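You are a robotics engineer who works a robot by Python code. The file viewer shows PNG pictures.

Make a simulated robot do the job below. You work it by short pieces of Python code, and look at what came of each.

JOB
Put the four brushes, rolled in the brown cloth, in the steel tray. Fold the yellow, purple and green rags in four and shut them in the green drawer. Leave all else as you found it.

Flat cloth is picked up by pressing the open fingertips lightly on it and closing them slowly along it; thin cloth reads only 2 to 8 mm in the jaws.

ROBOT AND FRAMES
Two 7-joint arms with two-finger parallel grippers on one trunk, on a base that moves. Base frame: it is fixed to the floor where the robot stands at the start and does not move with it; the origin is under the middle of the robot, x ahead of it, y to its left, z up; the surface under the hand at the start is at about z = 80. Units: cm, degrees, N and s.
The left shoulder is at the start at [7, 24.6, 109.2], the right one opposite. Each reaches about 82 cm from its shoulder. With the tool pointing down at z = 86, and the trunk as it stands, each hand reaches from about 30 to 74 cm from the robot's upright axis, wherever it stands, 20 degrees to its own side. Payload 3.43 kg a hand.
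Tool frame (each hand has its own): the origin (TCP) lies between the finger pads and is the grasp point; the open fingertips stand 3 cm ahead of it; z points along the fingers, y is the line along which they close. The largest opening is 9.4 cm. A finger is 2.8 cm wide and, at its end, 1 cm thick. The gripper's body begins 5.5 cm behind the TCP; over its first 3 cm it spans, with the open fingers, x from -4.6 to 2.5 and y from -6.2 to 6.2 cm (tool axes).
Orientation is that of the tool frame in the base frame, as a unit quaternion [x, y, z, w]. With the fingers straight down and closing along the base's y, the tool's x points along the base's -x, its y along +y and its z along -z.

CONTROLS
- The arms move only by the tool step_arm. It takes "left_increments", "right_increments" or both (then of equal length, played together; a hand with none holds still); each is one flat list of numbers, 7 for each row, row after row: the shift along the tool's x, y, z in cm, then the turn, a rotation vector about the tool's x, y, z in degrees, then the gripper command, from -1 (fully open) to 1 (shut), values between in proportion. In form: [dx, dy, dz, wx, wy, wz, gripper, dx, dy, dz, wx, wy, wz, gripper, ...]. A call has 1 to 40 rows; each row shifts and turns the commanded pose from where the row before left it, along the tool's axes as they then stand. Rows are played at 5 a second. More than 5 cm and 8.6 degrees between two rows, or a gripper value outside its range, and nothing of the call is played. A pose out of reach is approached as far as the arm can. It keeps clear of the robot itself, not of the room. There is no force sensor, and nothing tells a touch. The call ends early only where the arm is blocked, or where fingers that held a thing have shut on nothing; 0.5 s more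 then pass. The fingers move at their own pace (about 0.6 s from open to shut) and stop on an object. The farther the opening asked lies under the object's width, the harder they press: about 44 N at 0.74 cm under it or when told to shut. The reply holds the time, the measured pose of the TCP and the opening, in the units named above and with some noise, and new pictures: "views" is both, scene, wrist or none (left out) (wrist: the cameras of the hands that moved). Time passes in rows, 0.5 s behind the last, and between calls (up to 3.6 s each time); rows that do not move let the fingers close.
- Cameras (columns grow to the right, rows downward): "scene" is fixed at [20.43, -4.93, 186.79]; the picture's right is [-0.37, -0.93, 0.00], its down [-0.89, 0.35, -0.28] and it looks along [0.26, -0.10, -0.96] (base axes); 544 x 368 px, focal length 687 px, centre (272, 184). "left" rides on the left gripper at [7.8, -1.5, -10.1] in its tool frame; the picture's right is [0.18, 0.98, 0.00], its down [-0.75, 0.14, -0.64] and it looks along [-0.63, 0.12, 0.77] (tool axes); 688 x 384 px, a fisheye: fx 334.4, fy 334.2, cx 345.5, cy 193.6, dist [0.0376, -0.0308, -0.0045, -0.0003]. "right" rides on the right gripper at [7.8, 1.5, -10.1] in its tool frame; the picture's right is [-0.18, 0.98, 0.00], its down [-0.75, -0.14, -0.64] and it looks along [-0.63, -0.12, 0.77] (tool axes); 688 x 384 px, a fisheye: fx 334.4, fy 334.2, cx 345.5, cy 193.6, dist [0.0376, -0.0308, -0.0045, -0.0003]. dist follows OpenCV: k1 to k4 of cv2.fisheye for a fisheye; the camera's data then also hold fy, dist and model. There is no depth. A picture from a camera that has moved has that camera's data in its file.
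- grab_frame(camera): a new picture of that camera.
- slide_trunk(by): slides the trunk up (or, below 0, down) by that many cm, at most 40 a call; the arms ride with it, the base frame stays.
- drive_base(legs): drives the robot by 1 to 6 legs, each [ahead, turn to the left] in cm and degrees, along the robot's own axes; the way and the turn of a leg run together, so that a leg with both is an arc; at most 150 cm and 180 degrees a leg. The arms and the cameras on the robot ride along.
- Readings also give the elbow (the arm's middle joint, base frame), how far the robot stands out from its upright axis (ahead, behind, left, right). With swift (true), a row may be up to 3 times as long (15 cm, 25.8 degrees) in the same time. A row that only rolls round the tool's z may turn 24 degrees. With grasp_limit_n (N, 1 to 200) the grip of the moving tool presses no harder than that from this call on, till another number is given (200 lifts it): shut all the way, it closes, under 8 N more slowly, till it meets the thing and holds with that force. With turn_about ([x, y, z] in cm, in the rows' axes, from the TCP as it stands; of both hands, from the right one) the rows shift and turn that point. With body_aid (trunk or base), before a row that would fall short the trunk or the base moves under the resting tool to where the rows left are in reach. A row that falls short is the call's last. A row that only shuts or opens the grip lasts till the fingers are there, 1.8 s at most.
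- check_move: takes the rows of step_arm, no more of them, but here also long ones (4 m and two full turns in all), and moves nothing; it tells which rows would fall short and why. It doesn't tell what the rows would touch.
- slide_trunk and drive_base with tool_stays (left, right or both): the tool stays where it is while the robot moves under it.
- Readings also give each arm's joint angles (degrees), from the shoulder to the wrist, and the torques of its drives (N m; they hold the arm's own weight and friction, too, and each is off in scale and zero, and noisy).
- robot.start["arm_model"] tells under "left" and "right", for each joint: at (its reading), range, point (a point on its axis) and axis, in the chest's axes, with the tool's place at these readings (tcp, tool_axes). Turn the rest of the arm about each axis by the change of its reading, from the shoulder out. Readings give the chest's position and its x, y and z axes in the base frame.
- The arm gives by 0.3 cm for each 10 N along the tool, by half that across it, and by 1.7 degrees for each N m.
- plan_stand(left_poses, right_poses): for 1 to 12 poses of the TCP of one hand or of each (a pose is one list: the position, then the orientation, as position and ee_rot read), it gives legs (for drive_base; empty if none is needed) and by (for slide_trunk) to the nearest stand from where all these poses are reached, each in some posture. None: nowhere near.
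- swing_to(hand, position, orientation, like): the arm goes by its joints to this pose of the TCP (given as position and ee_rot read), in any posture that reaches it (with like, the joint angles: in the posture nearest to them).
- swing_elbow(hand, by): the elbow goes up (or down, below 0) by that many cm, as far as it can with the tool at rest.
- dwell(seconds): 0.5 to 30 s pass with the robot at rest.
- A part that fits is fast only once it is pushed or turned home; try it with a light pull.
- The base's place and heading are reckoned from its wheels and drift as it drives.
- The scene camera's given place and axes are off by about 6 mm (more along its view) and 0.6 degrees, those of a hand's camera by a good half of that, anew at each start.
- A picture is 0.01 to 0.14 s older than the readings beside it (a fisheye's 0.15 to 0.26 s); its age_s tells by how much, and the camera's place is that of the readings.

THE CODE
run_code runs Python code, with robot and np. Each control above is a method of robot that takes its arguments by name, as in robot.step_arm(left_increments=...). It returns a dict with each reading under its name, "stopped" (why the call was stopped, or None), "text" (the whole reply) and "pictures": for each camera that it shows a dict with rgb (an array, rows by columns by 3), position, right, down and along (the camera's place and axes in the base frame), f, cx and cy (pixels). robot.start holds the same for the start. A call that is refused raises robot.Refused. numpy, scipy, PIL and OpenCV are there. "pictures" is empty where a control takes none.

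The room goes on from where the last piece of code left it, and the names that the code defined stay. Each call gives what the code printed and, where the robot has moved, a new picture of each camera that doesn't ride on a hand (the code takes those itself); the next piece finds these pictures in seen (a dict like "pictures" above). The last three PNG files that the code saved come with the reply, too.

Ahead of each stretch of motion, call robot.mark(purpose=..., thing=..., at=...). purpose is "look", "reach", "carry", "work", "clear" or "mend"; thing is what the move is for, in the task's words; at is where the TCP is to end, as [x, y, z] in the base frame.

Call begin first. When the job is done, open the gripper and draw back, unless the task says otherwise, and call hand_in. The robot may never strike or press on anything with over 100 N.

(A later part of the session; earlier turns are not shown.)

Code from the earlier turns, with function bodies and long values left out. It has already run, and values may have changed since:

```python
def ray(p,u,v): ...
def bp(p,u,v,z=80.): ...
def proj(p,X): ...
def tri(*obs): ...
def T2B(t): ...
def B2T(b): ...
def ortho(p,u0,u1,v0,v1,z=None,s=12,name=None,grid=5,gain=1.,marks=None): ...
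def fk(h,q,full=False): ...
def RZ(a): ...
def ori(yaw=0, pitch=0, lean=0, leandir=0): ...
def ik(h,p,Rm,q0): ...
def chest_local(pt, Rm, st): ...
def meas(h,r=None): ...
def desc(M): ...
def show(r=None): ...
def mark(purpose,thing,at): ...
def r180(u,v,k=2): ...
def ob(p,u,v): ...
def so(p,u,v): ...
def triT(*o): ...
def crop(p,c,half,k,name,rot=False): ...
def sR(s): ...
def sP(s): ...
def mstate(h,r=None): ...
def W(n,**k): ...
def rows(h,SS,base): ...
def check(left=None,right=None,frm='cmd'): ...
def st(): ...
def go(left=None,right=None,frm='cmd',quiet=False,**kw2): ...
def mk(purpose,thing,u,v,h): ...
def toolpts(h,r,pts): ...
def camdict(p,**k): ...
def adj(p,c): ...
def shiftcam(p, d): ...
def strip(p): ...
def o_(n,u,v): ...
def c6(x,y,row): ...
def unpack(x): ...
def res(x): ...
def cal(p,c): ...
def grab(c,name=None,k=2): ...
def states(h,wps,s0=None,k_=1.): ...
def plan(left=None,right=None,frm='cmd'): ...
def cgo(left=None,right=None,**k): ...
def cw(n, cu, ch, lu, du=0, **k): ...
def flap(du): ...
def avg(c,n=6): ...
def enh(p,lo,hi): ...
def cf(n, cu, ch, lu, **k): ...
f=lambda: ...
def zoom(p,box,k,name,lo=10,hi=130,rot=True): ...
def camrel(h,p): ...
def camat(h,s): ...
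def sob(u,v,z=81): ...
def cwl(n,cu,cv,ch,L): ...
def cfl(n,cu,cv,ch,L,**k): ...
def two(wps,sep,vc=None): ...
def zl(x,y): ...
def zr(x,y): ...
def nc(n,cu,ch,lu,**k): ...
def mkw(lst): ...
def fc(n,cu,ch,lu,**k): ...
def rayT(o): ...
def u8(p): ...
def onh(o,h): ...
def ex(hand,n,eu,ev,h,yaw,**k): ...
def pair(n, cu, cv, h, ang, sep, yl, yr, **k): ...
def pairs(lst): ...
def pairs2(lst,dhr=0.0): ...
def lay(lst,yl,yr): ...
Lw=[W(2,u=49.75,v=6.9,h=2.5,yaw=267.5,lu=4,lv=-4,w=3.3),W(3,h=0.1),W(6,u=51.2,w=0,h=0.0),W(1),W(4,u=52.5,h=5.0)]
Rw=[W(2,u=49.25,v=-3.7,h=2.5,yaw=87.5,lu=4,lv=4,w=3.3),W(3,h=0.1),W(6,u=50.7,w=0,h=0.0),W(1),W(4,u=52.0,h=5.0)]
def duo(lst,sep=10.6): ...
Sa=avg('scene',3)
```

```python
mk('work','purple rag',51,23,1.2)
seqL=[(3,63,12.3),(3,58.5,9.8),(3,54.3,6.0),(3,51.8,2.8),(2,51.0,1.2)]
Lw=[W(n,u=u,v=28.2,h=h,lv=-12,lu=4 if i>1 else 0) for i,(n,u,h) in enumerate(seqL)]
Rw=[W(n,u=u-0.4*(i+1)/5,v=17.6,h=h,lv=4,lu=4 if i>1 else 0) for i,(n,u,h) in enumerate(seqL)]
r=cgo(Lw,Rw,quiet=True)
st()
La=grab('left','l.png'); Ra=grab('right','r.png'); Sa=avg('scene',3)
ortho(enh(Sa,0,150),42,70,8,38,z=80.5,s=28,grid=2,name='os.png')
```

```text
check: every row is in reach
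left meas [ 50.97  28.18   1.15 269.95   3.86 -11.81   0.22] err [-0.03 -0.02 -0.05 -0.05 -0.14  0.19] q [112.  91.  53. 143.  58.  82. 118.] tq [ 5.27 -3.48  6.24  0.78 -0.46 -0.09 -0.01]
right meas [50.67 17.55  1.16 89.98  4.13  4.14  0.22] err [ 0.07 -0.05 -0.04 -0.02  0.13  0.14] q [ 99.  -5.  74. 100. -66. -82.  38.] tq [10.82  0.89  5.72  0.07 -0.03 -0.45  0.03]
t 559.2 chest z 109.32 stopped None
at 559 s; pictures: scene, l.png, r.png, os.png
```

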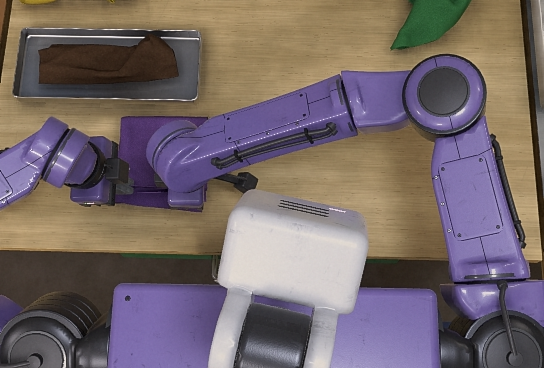

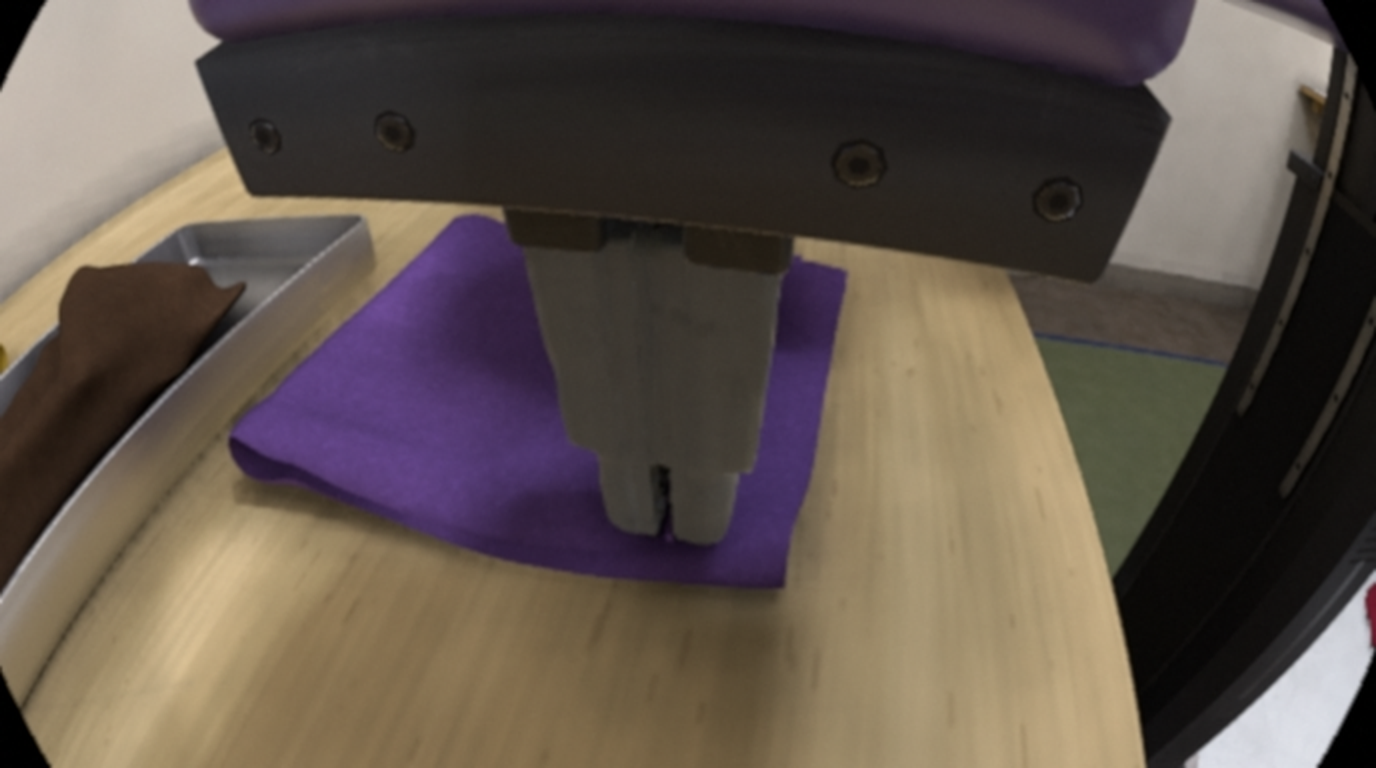

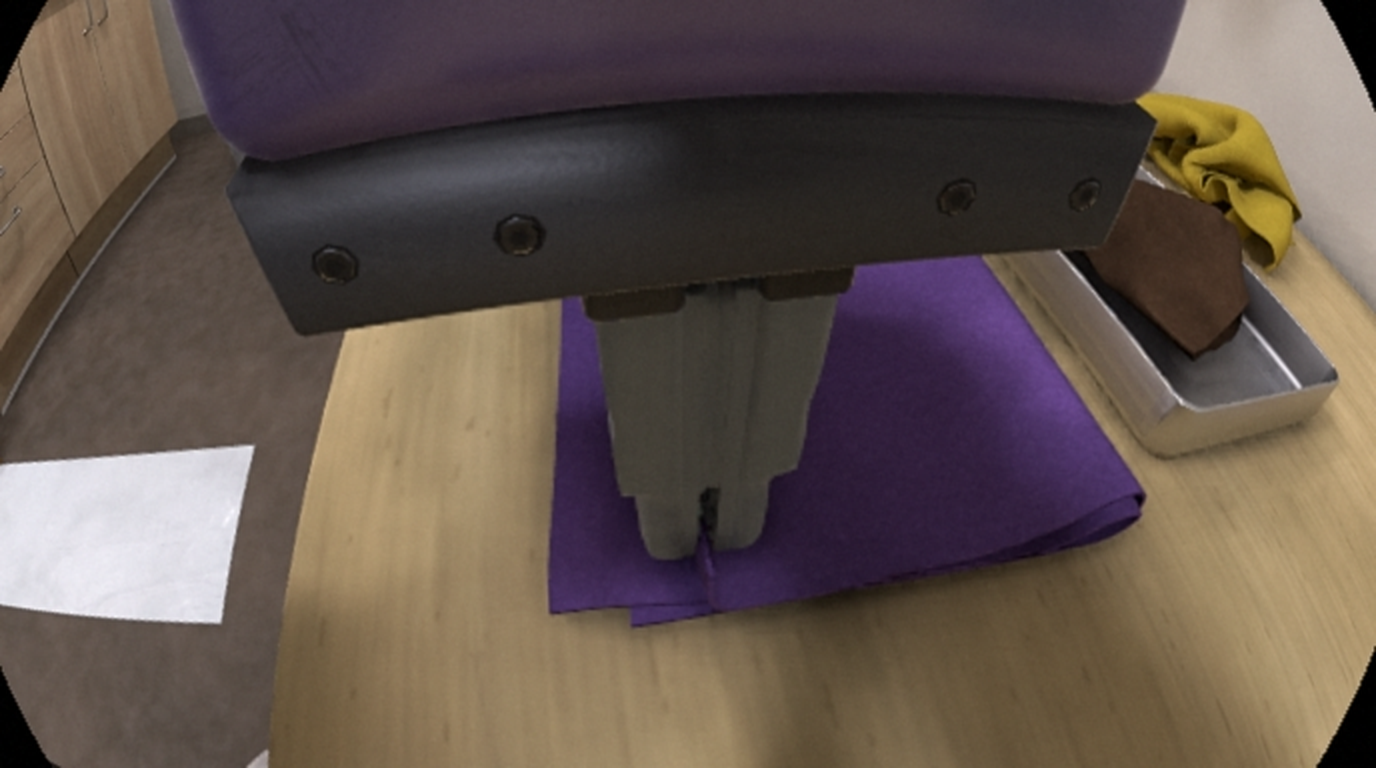

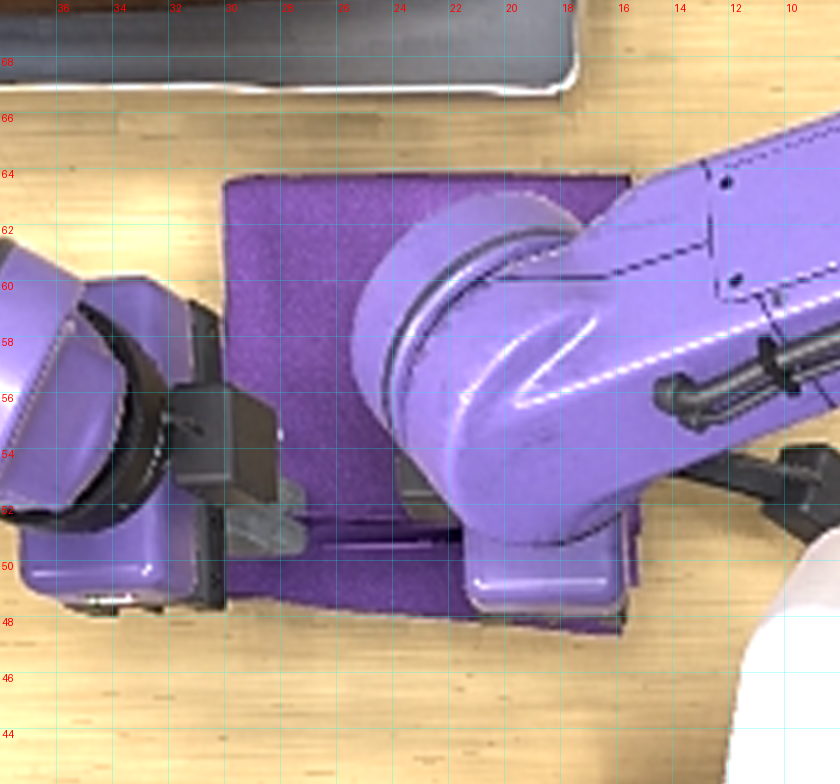

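```python
mk('clear','purple rag',49,23,6)
Lw=[W(3,w=2.6,u=49.8,h=1.3),W(2,u=48.7,h=2.6),W(2,u=49.5,h=6.0)]
Rw=[W(3,w=2.6,u=49.4,h=1.3),W(2,u=48.3,h=2.6),W(2,u=49.0,h=6.0)]
r=cgo(Lw,Rw,quiet=True)
mk('reach','yellow rag',84,26,8)
Lw=[W(6,u=63,v=28,h=10,yaw=245,lu=8,lv=-4),W(9,u=84.0,v=26.0,h=8.0,yaw=200,lu=22,lv=0,w=3.6)]
Rw=[W(6,u=52,v=6,h=8,yaw=80,lu=0,lv=4),W(9,u=55,v=-8,h=8,yaw=60)]
r=cgo(Lw,Rw,quiet=True)
st()
La=grab('left','l.png'); Ra=grab('right','r.png'); Sa=avg('scene',3)
ortho(enh(Sa,0,150),42,70,8,38,z=80.5,s=28,grid=2,name='os.png')
```

```text
check: left hand would fall short: row 3, 4, 5 (row 3: joint 4 at its end (1 is at the shoulder); short by 0.6 cm and 0.0 degrees; the last pose is in reach with the trunk moved by 10.0 cm; with body_aid the robot looks for a place from which the rows are in reach)
Traceback (most recent call last):
  File "code129", line 4, in <module>
    r=cgo(Lw,Rw,quiet=True)
  File "code13", line 32, in cgo
    if 'every row is in reach' not in r['text']: raise RuntimeError('not in reach')
                                                 ^^^^^^^^^^^^^^^^^^^^^^^^^^^^^^^^^^
RuntimeError: not in reach
at 559 s; pictures: scene
```

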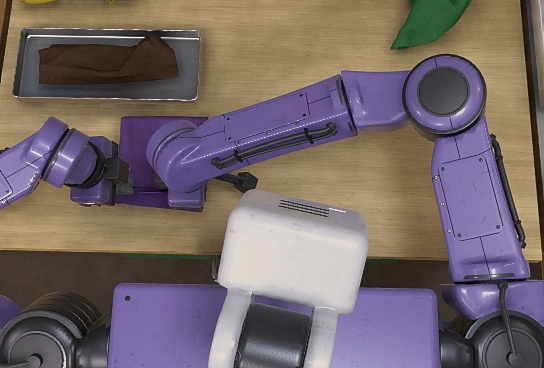

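```python
mk('clear','purple rag',49,23,6)
Lw=[W(3,w=2.6,u=49.8,h=1.3,lu=0),W(2,u=48.8,h=2.6,lu=-5,lv=-14),W(2,u=50.0,h=6.0,lu=-6)]
Rw=[W(3,w=2.6,u=49.4,h=1.3),W(2,u=48.3,h=2.6),W(2,u=49.0,h=6.0)]
r=cgo(Lw,Rw,quiet=True)
mk('reach','yellow rag',84,26,8)
Lw=[W(6,u=63,v=28,h=10,yaw=245,lu=5,lv=-4),W(9,u=84.0,v=26.0,h=8.0,yaw=200,lu=22,lv=0,w=3.6)]
Rw=[W(6,u=52,v=6,h=8,yaw=80,lu=0,lv=4),W(9,u=55,v=-8,h=8,yaw=60)]
r=cgo(Lw,Rw,quiet=True)
st()
La=grab('left','l.png'); Ra=grab('right','r.png'); Sa=avg('scene',3)
ortho(enh(Sa,0,150),42,70,8,38,z=80.5,s=28,grid=2,name='os.png')
```

```text
check: every row is in reach
check: every row is in reach
left meas [ 83.95  25.98   8.01 200.08  21.93  -0.06   3.61] err [-0.05 -0.02  0.01  0.08 -0.07 -0.06] q [107.  39.  65.  82.  70.  72.  45.] tq [15.04 -0.31  8.43 -1.18 -0.51 -0.4   0.  ]
right meas [55.05 -8.07  7.96 59.88  0.11  4.22  2.62] err [ 0.05 -0.07 -0.04 -0.12  0.11  0.22] q [112.  49.  70. 130. -54. -89.  43.] tq [10.94 -1.38  5.57 -0.55  0.02 -0.18  0.02]
t 564.9 chest z 109.17 stopped None
at 565 s; pictures: scene, l.png, r.png, os.png
```

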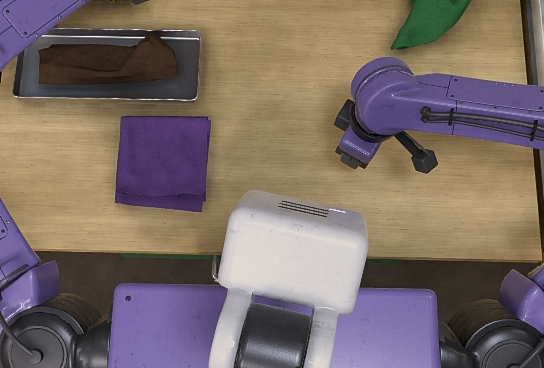

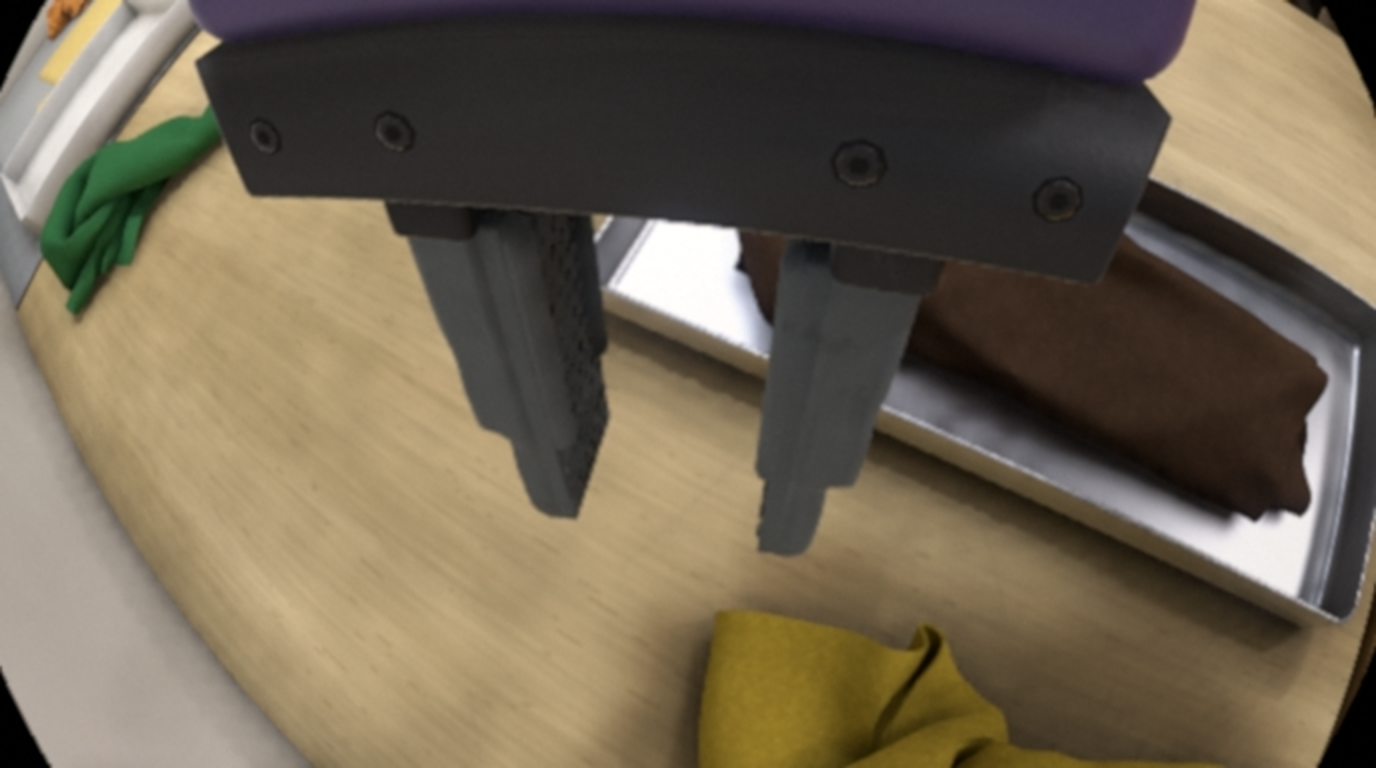

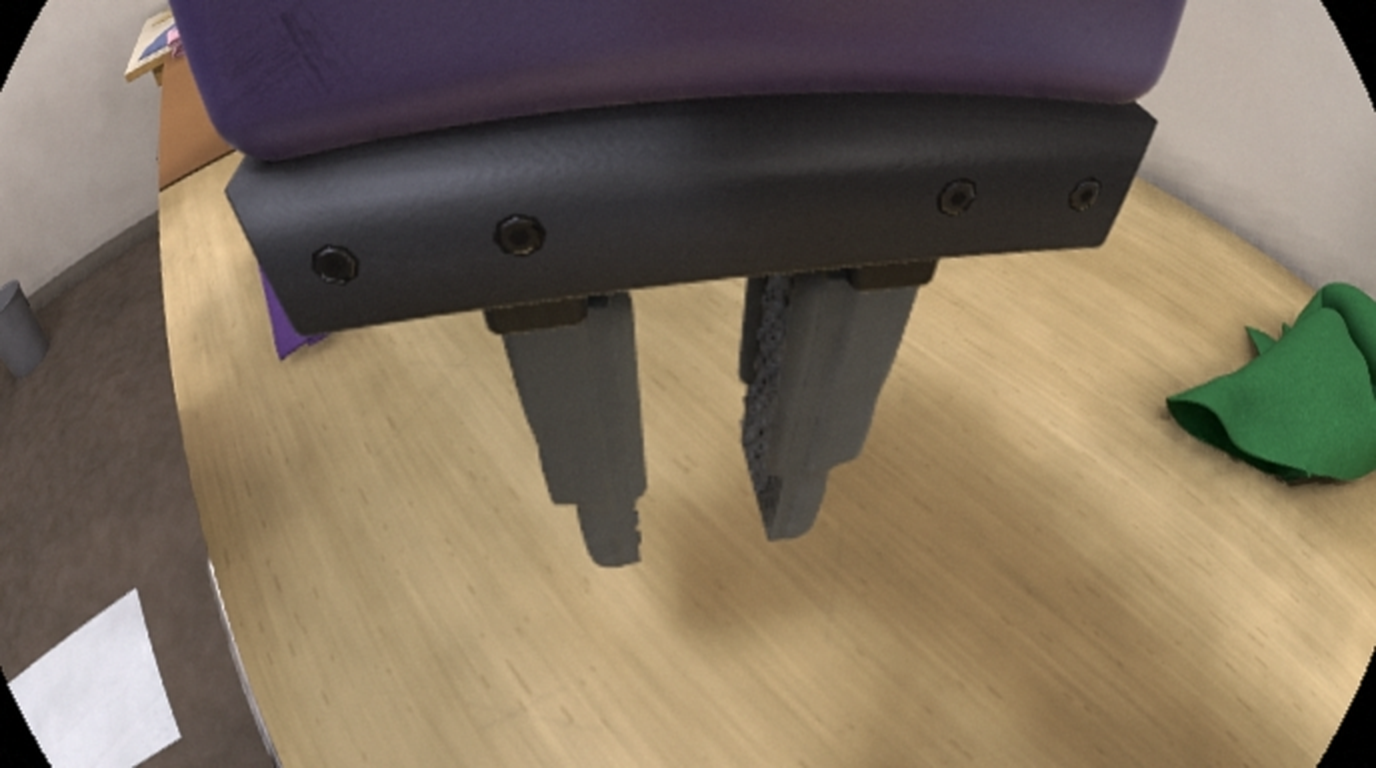

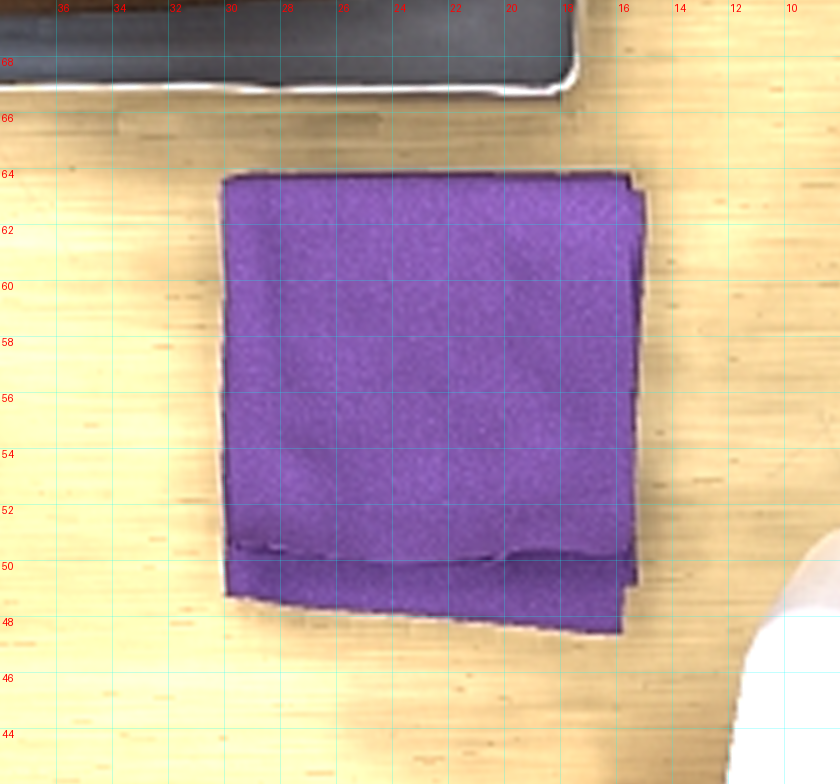

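```python
L_y1=avg('left',3)
mk('reach','yellow rag',84,44,9)
r=cgo([W(7,u=85.0,v=43.0,h=9.5,yaw=180,lu=40,lv=0,w=4.0)],None,quiet=True)
st()
La=avg('left',5); L_y2=La
grab('left','l.png')
ortho(enh(La,0,200),80,101,24,56,z=80.5,s=36,grid=2,name='o2.png')
```

```text
check: every row is in reach
left meas [ 84.95  43.06   9.46 179.92  40.07   0.05   3.91] err [-0.05  0.06 -0.04 -0.08  0.07  0.05] q [109.  64.  61.  90.  63.  50.  22.] tq [12.57 -2.9   8.84 -0.92 -0.46 -0.55 -0.01]
right meas [55.05 -8.06  7.96 59.88  0.03  4.3   2.62] err [ 0.05 -0.06 -0.04 -0.12  0.03  0.3 ] q [112.  49.  70. 130. -54. -89.  43.] tq [10.84 -1.93  5.68 -0.73 -0.01 -0.17 -0.02]
t 567.0 chest z 109.17 stopped None
at 567 s; pictures: scene, l.png, o2.png
```

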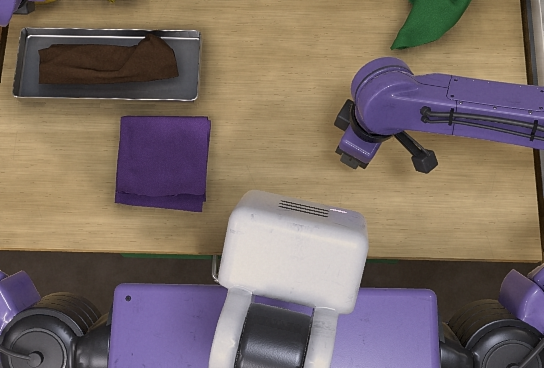

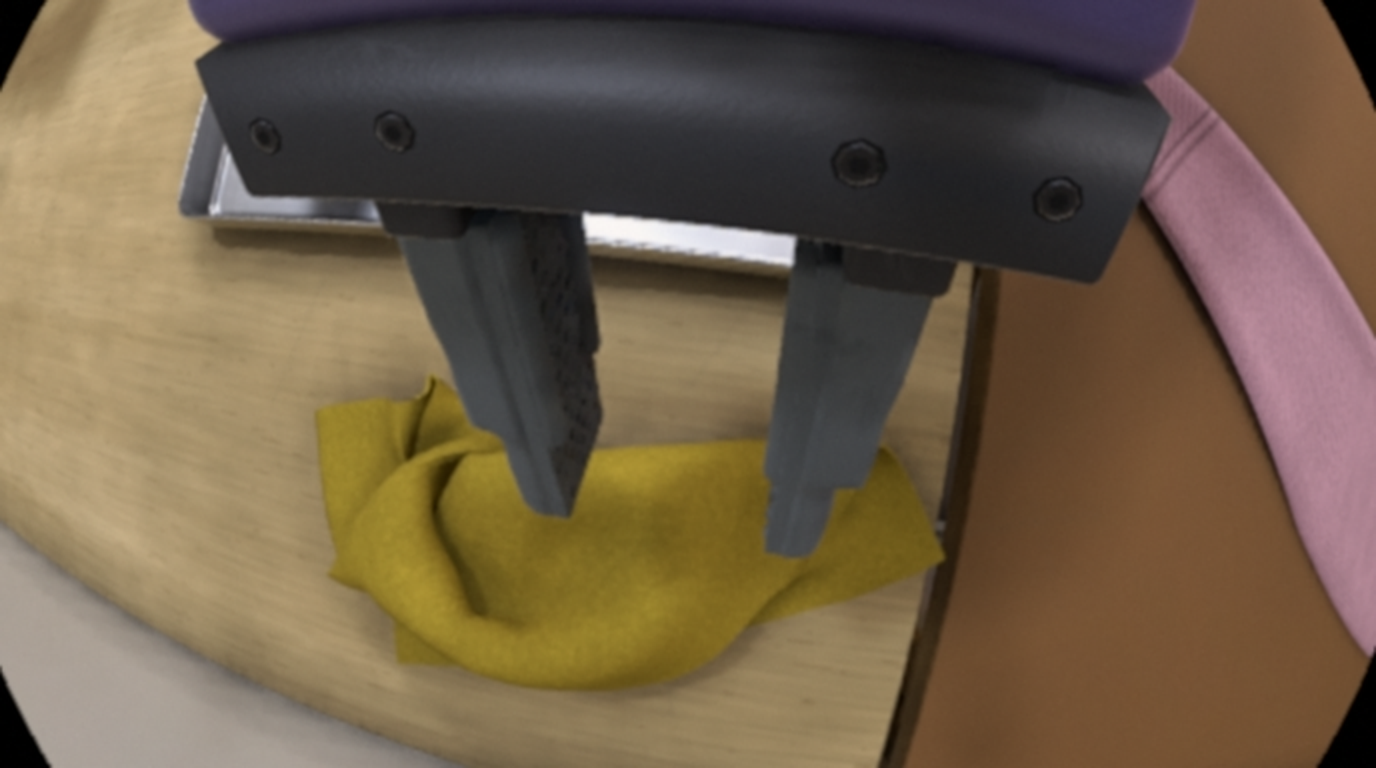

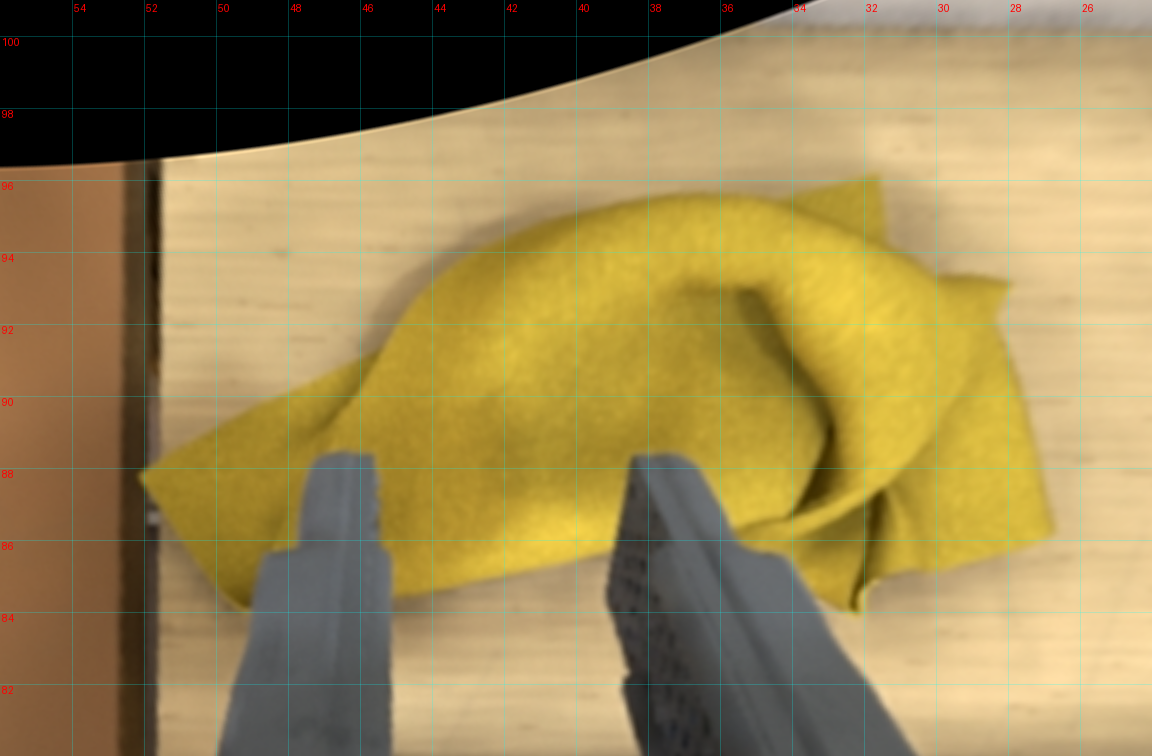

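```python
Sa=avg('scene',4)
zoom(Sa,(0,0,120,260),8,'zs.png',lo=0,hi=200,rot=False)
zoom(La,(860,440,1040,680),8,'zl.png',lo=0,hi=200)
for h in (-2,-1,0,1,2): print(h,onh(ob(La,962,520),h),onh(ob(La,937,520),h),onh(so(Sa,5,60),h),onh(so(Sa,17,60),h))
```

```text
-2 [86.7 53.4 78. ] [86.8 52.3 78. ] [80.9 53.1 78. ] [81. 52. 78.]
-1 [86.6 53.  79. ] [86.7 52.  79. ] [80.4 52.7 79. ] [80.4 51.6 79. ]
0 [86.4 52.7 80. ] [86.5 51.7 80. ] [79.8 52.2 80. ] [79.9 51.2 80. ]
1 [86.2 52.4 81. ] [86.3 51.4 81. ] [79.3 51.8 81. ] [79.3 50.7 81. ]
2 [86.1 52.  82. ] [86.2 51.1 82. ] [78.8 51.3 82. ] [78.8 50.3 82. ]
at 567 s; pictures: zs.png, zl.png
```

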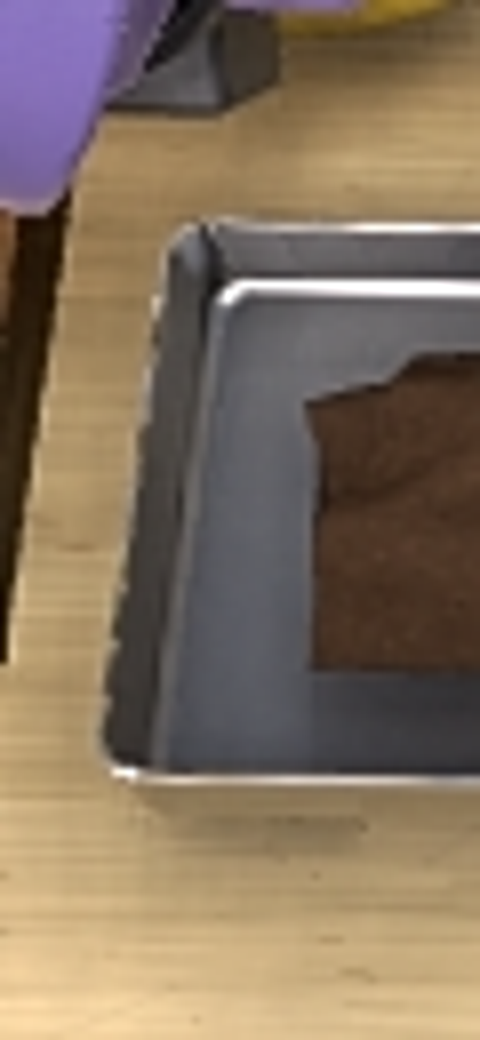

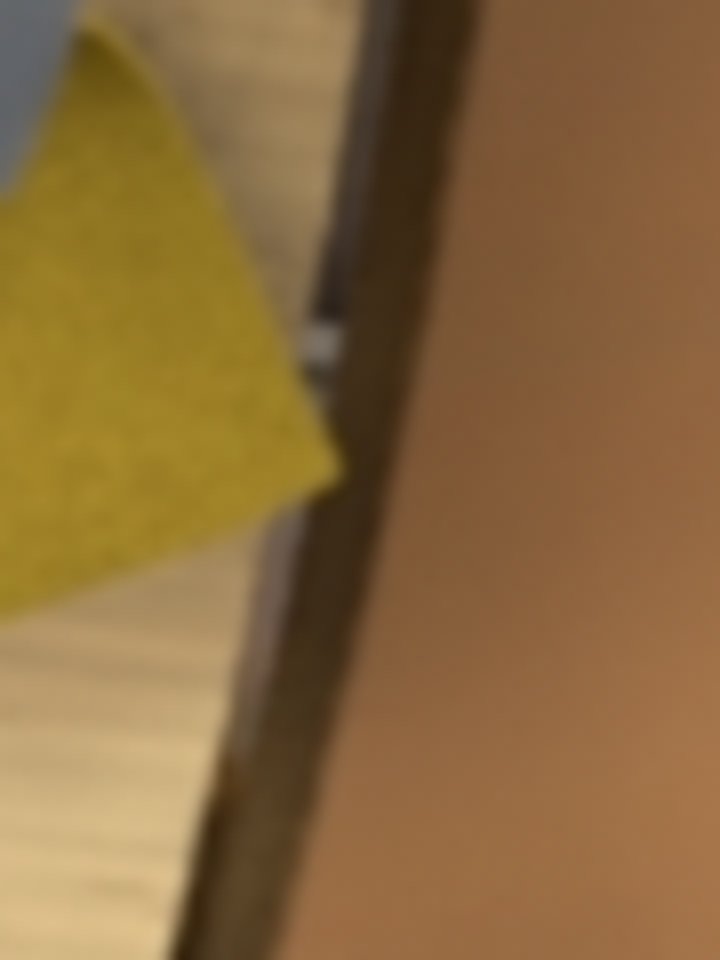

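```python
def leanv(a,ang):
    # lean a (deg), fingers pointing toward table direction ang (from +U toward +V)
    t=np.tan(np.radians(a)); x,y=t*np.cos(np.radians(ang)),t*np.sin(np.radians(ang))
    return dict(lu=np.degrees(np.arctan(x)),lv=np.degrees(np.arctan(y)))
print(leanv(22,65))
mk('reach','yellow rag',87.7,50.7,5.5)
r=cgo([W(9,u=87.4,v=50.3,h=5.5,yaw=245,w=4.0,**leanv(23,65))],None,quiet=True)
st()
La=avg('left',4); grab('left','l.png')
R_=ori(245,*leanv(23,65).values()) if callable(ori) else None
print(R_)
```

```text
{'lu': np.float64(9.689741568280388), 'lv': np.float64(20.111321797634673)}
check: every row is in reach
left meas [ 87.35  50.36   5.5  244.99  10.2   21.01   3.91] err [-0.05  0.06 -0.   -0.01  0.03 -0.03] q [99. 33. 57. 42. 70. 83. 51.] tq [16.45 -1.4   4.94 -2.38 -0.51 -0.19 -0.02]
right meas [55.04 -8.06  7.96 59.88  0.02  4.14  2.62] err [ 0.04 -0.06 -0.04 -0.12  0.02  0.14] q [112.  49.  70. 130. -54. -89.  43.] tq [10.33 -1.21  5.78 -0.74 -0.02 -0.13 -0.01]
t 569.8 chest z 109.17 stopped None
[[ 0.45  0.85  0.28]
 [ 0.89 -0.42 -0.16]
 [-0.02  0.33 -0.95]]
at 570 s; pictures: scene, l.png
```

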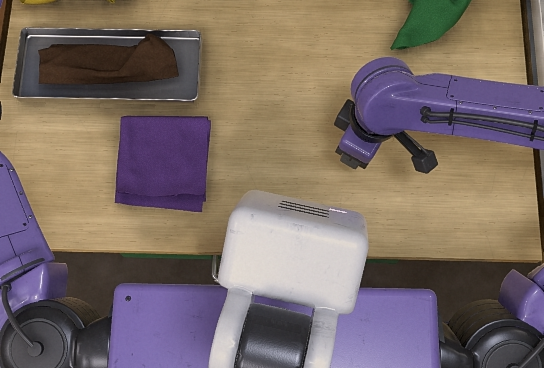

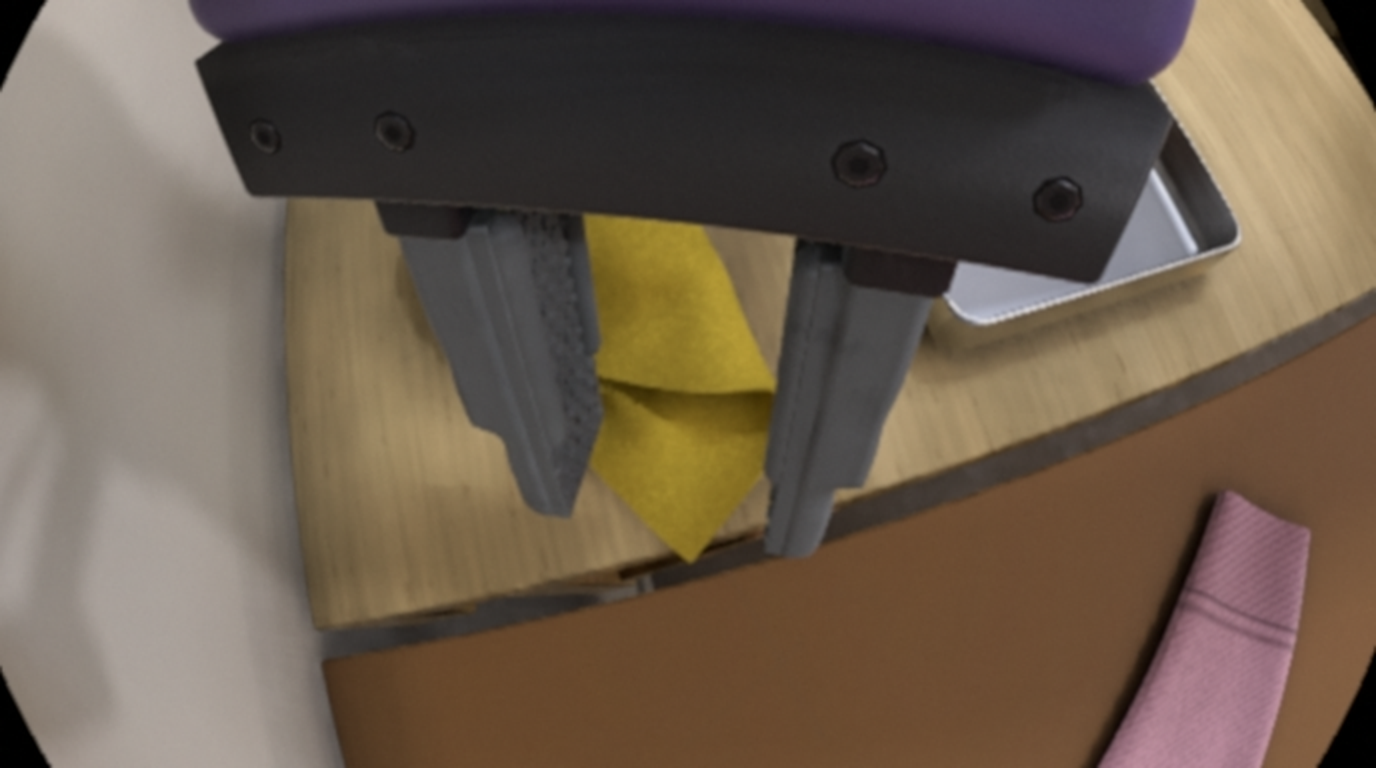

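```python
print('tip',triT(ob(La,692,563),ob(L_y2,945,558)))
for h in (0,0.5,1,2): print(h,onh(ob(La,700,581),h),onh(ob(L_y2,957,558),h),'| our',onh(ob(La,740,537),h),onh(ob(L_y2,937,520),h))
print(onh(ob(La,680,392),2),onh(ob(La,605,385),1))
```

```text
tip (array([87.68, 52.  , 80.99]), [0.02, 0.02])
0 [87.7 52.5 80. ] [87.8 52.8 80. ] | our [86.2 51.6 80. ] [86.5 51.7 80. ]
0.5 [87.6 52.5 80.5] [87.7 52.6 80.5] | our [86.2 51.6 80.5] [86.4 51.6 80.5]
1 [87.6 52.5 81. ] [87.6 52.4 81. ] | our [86.2 51.7 81. ] [86.3 51.4 81. ]
2 [87.6 52.6 82. ] [87.4 52.1 82. ] | our [86.2 51.7 82. ] [86.2 51.1 82. ]
[86.7 47.4 82. ] [88.8 46.2 81. ]
at 570 s; pictures: none, as the robot has not moved
```

```python
mk('reach','yellow rag',87.4,50.55,0.4)
r=cgo([W(2,u=87.4,v=50.5,h=2.8,w=3.8),W(3,h=0.38),W(6,w=0),W(1),W(4,u=87.0,v=48.5,h=7.0,**leanv(28,55))],None,quiet=True,grasp_limit_n=25)
st()
grab('left','l.png')
```

```text
check: every row is in reach
left meas [ 87.    48.56   6.98 245.02  16.92  23.51   0.18] err [-0.    0.06 -0.02  0.02 -0.04 -0.02] q [105.  39.  55.  60.  62.  78.  66.] tq [16.57 -1.92  6.48 -1.73 -0.66 -0.26 -0.02]
right meas [55.09 -8.09  7.98 59.99  0.02  4.14  2.62] err [ 0.09 -0.09 -0.02 -0.01  0.02  0.14] q [112.  49.  70. 129. -54. -89.  43.] tq [10.62 -1.74  5.61 -0.46 -0.01 -0.13  0.01]
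t 576.3 chest z 109.17 stopped None
at 576 s; pictures: scene, l.png
```

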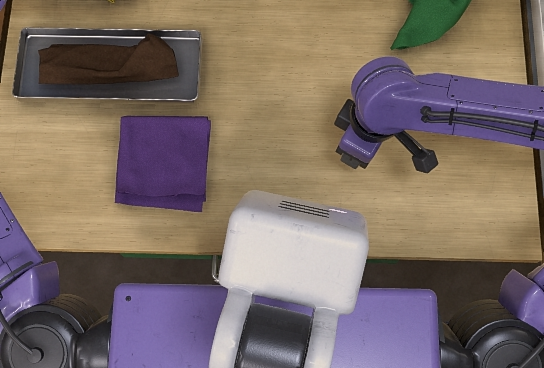

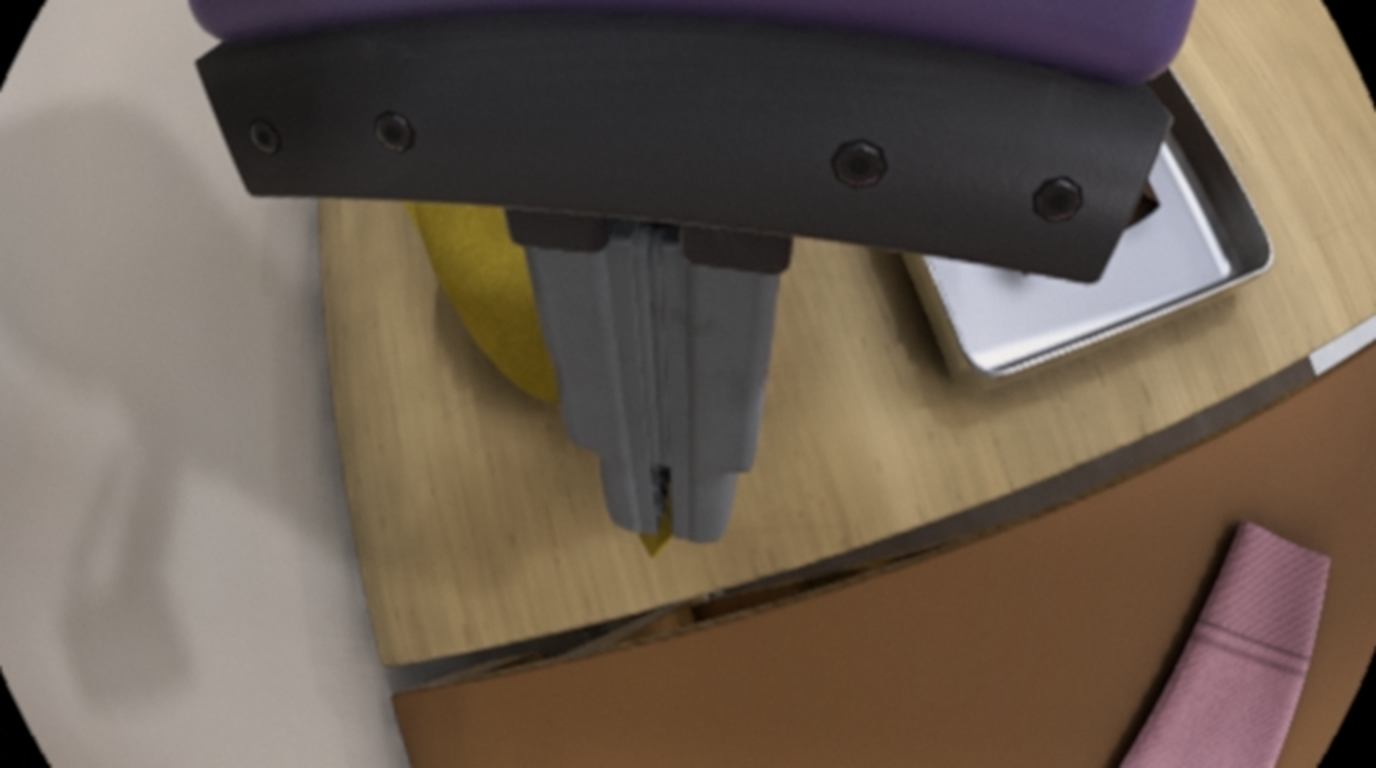

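```python
mk('carry','yellow rag',64,2,43)
Lw=[W(6,u=87.5,v=38,h=20,yaw=230,lu=35,lv=10),W(10,u=87.0,v=12,h=27,yaw=200,lu=42,lv=-12),W(5,u=80,v=3,h=37,yaw=182,lu=36,lv=-15),W(8,u=65,v=2,h=43,yaw=165,lu=18,lv=-10),W(3,u=64)]
Rw=[W(6),W(10,u=60,v=-18,h=12,yaw=85,lu=0,lv=45,w=5),W(5,u=62,v=-19,h=13,yaw=90,lv=65),W(8),W(3)]
r=cgo(Lw,Rw,quiet=True)
st()
for i in range(6): grab('scene')
La=grab('left','l.png'); Ra=grab('right','r.png'); Sa=grab('scene','s.png')
```

```text
check: every row is in reach
left meas [ 64.     2.01  42.93 164.93  17.99  -9.99   0.18] err [-0.    0.01 -0.07 -0.07 -0.01  0.01] q [142.  16.  82.  78.  90. 110.  14.] tq [11.    3.51  5.98 -3.45 -0.38 -0.32  0.  ]
right meas [ 62.11 -19.11  12.94  89.84   0.01  64.99   4.92] err [ 0.11 -0.11 -0.06 -0.16  0.01 -0.01] q [ 95.  84.  73. 107.  -4. -76. -69.] tq [ 8.82 -1.47  6.86  0.94  0.81  0.1  -0.01]
t 583.2 chest z 109.23 stopped None
at 587 s; pictures: scene, l.png, r.png, s.png
```

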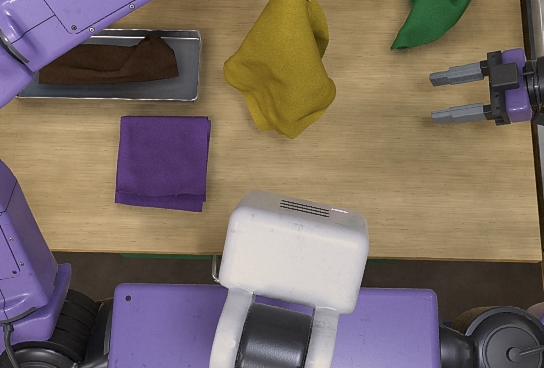

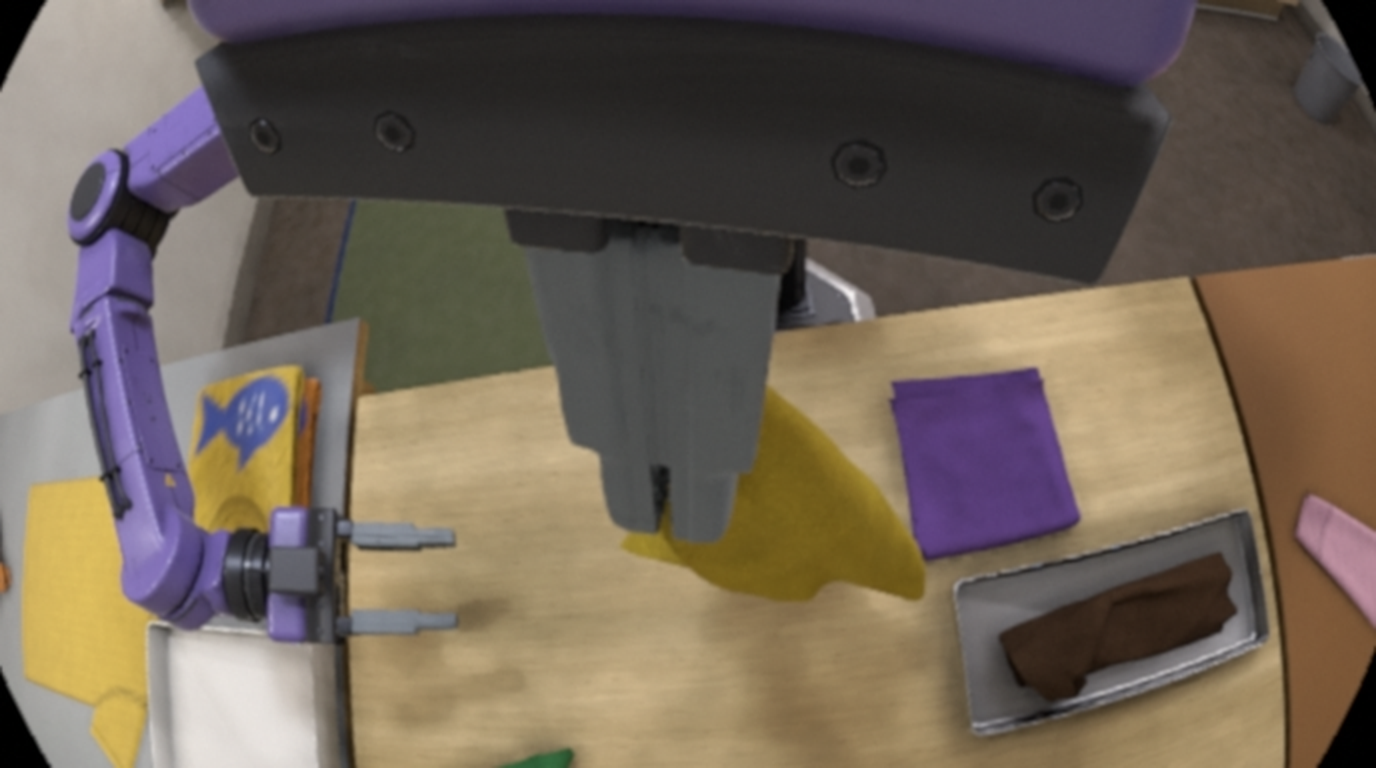

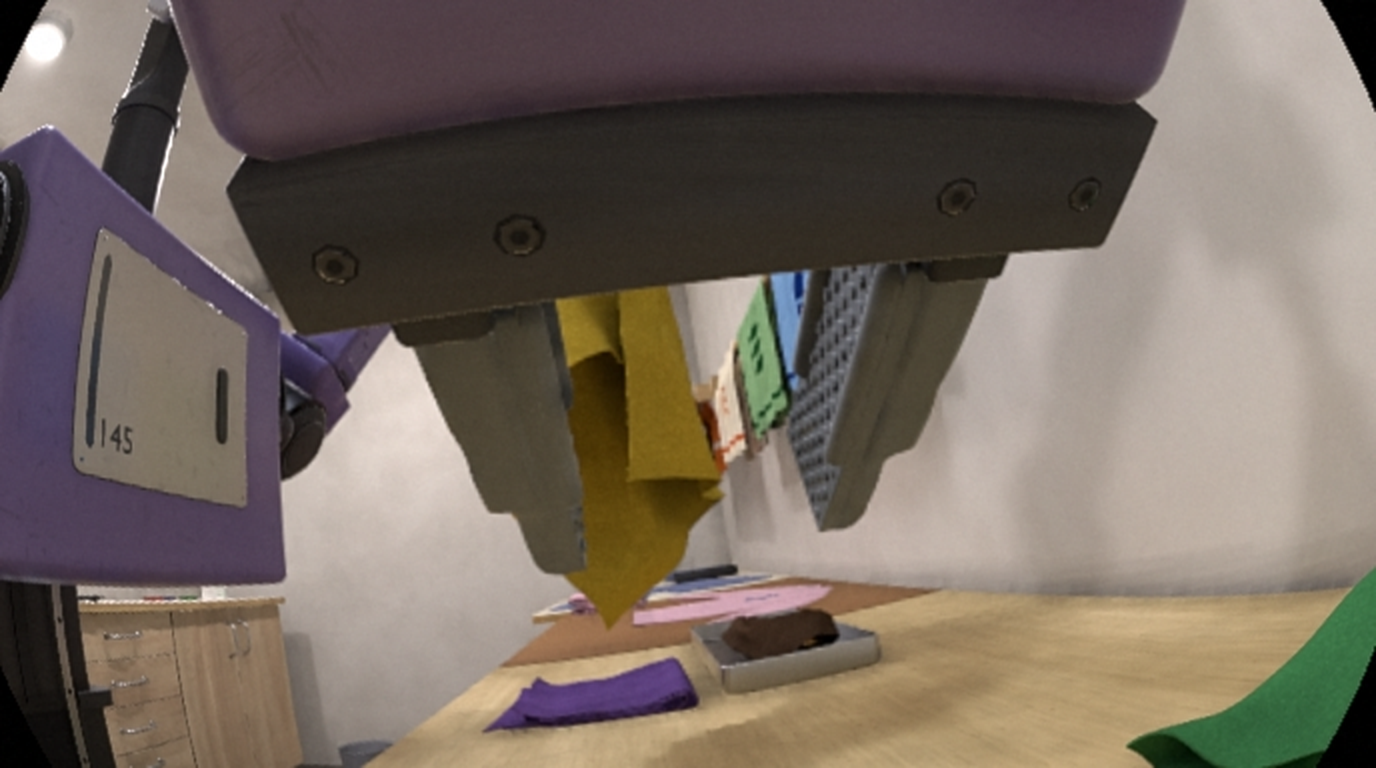

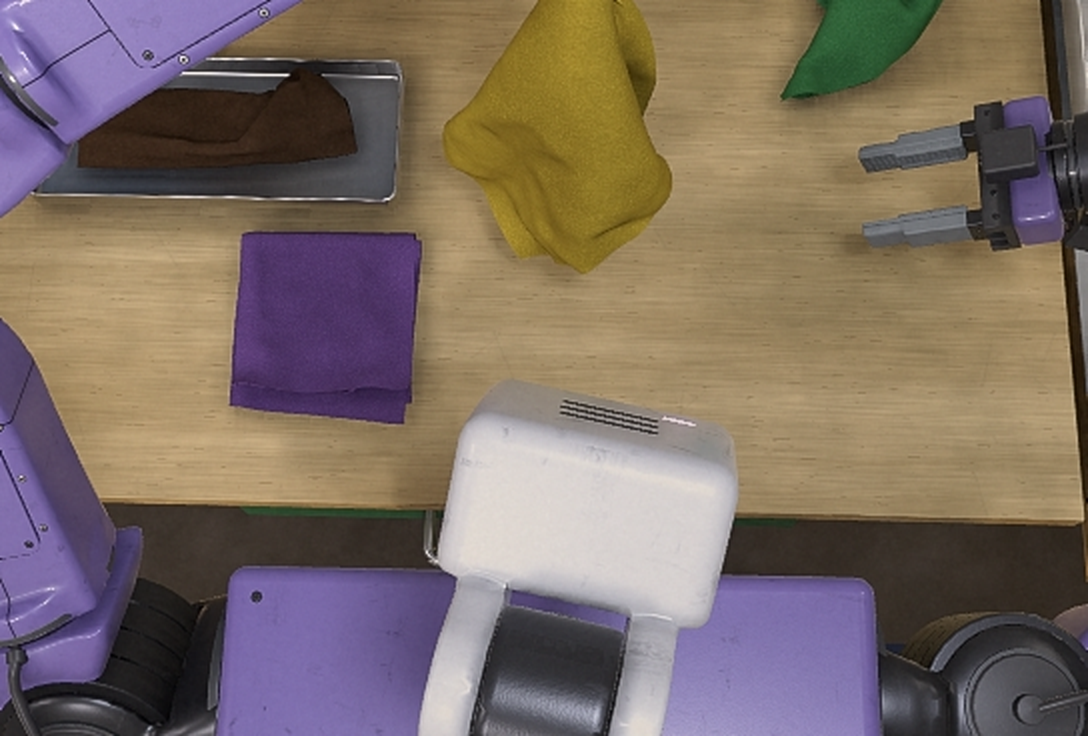

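```python
La=avg('left',4); Ra=avg('right',6); Sa=avg('scene',4)
zoom(Ra,(520,270,780,650),6,'zr.png',lo=0,hi=140)
zoom(Sa,(420,0,700,290),7,'zs.png',lo=0,hi=180,rot=False)
zoom(La,(580,370,960,630),6,'zl.png',lo=0,hi=170)
print(triT(ob(Ra,628,480),ob(La,622,546)))
def alongV(o,Vs):
    a,d=rayT(o); return [np.round(a+d*(V-a[1])/d[1],1) for V in Vs]
print(alongV(ob(Ra,628,480),(-4,-2,0,2,4,6)))
print(alongV(ob(Ra,718,480),(-4,-2,0,2,4,6)))
print(alongV(ob(Ra,608,628),(-4,-2,0,2,4,6)))
```

```text
(array([61.03, -5.76, 95.06]), [0.04, 0.04])
[array([61. , -4. , 95.3]), array([61. , -2. , 95.5]), array([61.1,  0. , 95.7]), array([61.1,  2. , 96. ]), array([61.1,  4. , 96.2]), array([61.2,  6. , 96.4])]
[array([65.1, -4. , 94.6]), array([65.4, -2. , 94.8]), array([65.7,  0. , 95. ]), array([66. ,  2. , 95.2]), array([66.3,  4. , 95.4]), array([66.6,  6. , 95.6])]
[array([59.1, -4. , 88.8]), array([59. , -2. , 88.6]), array([58.9,  0. , 88.4]), array([58.8,  2. , 88.2]), array([58.7,  4. , 88. ]), array([58.6,  6. , 87.8])]
at 589 s; pictures: zr.png, zs.png, zl.png
```

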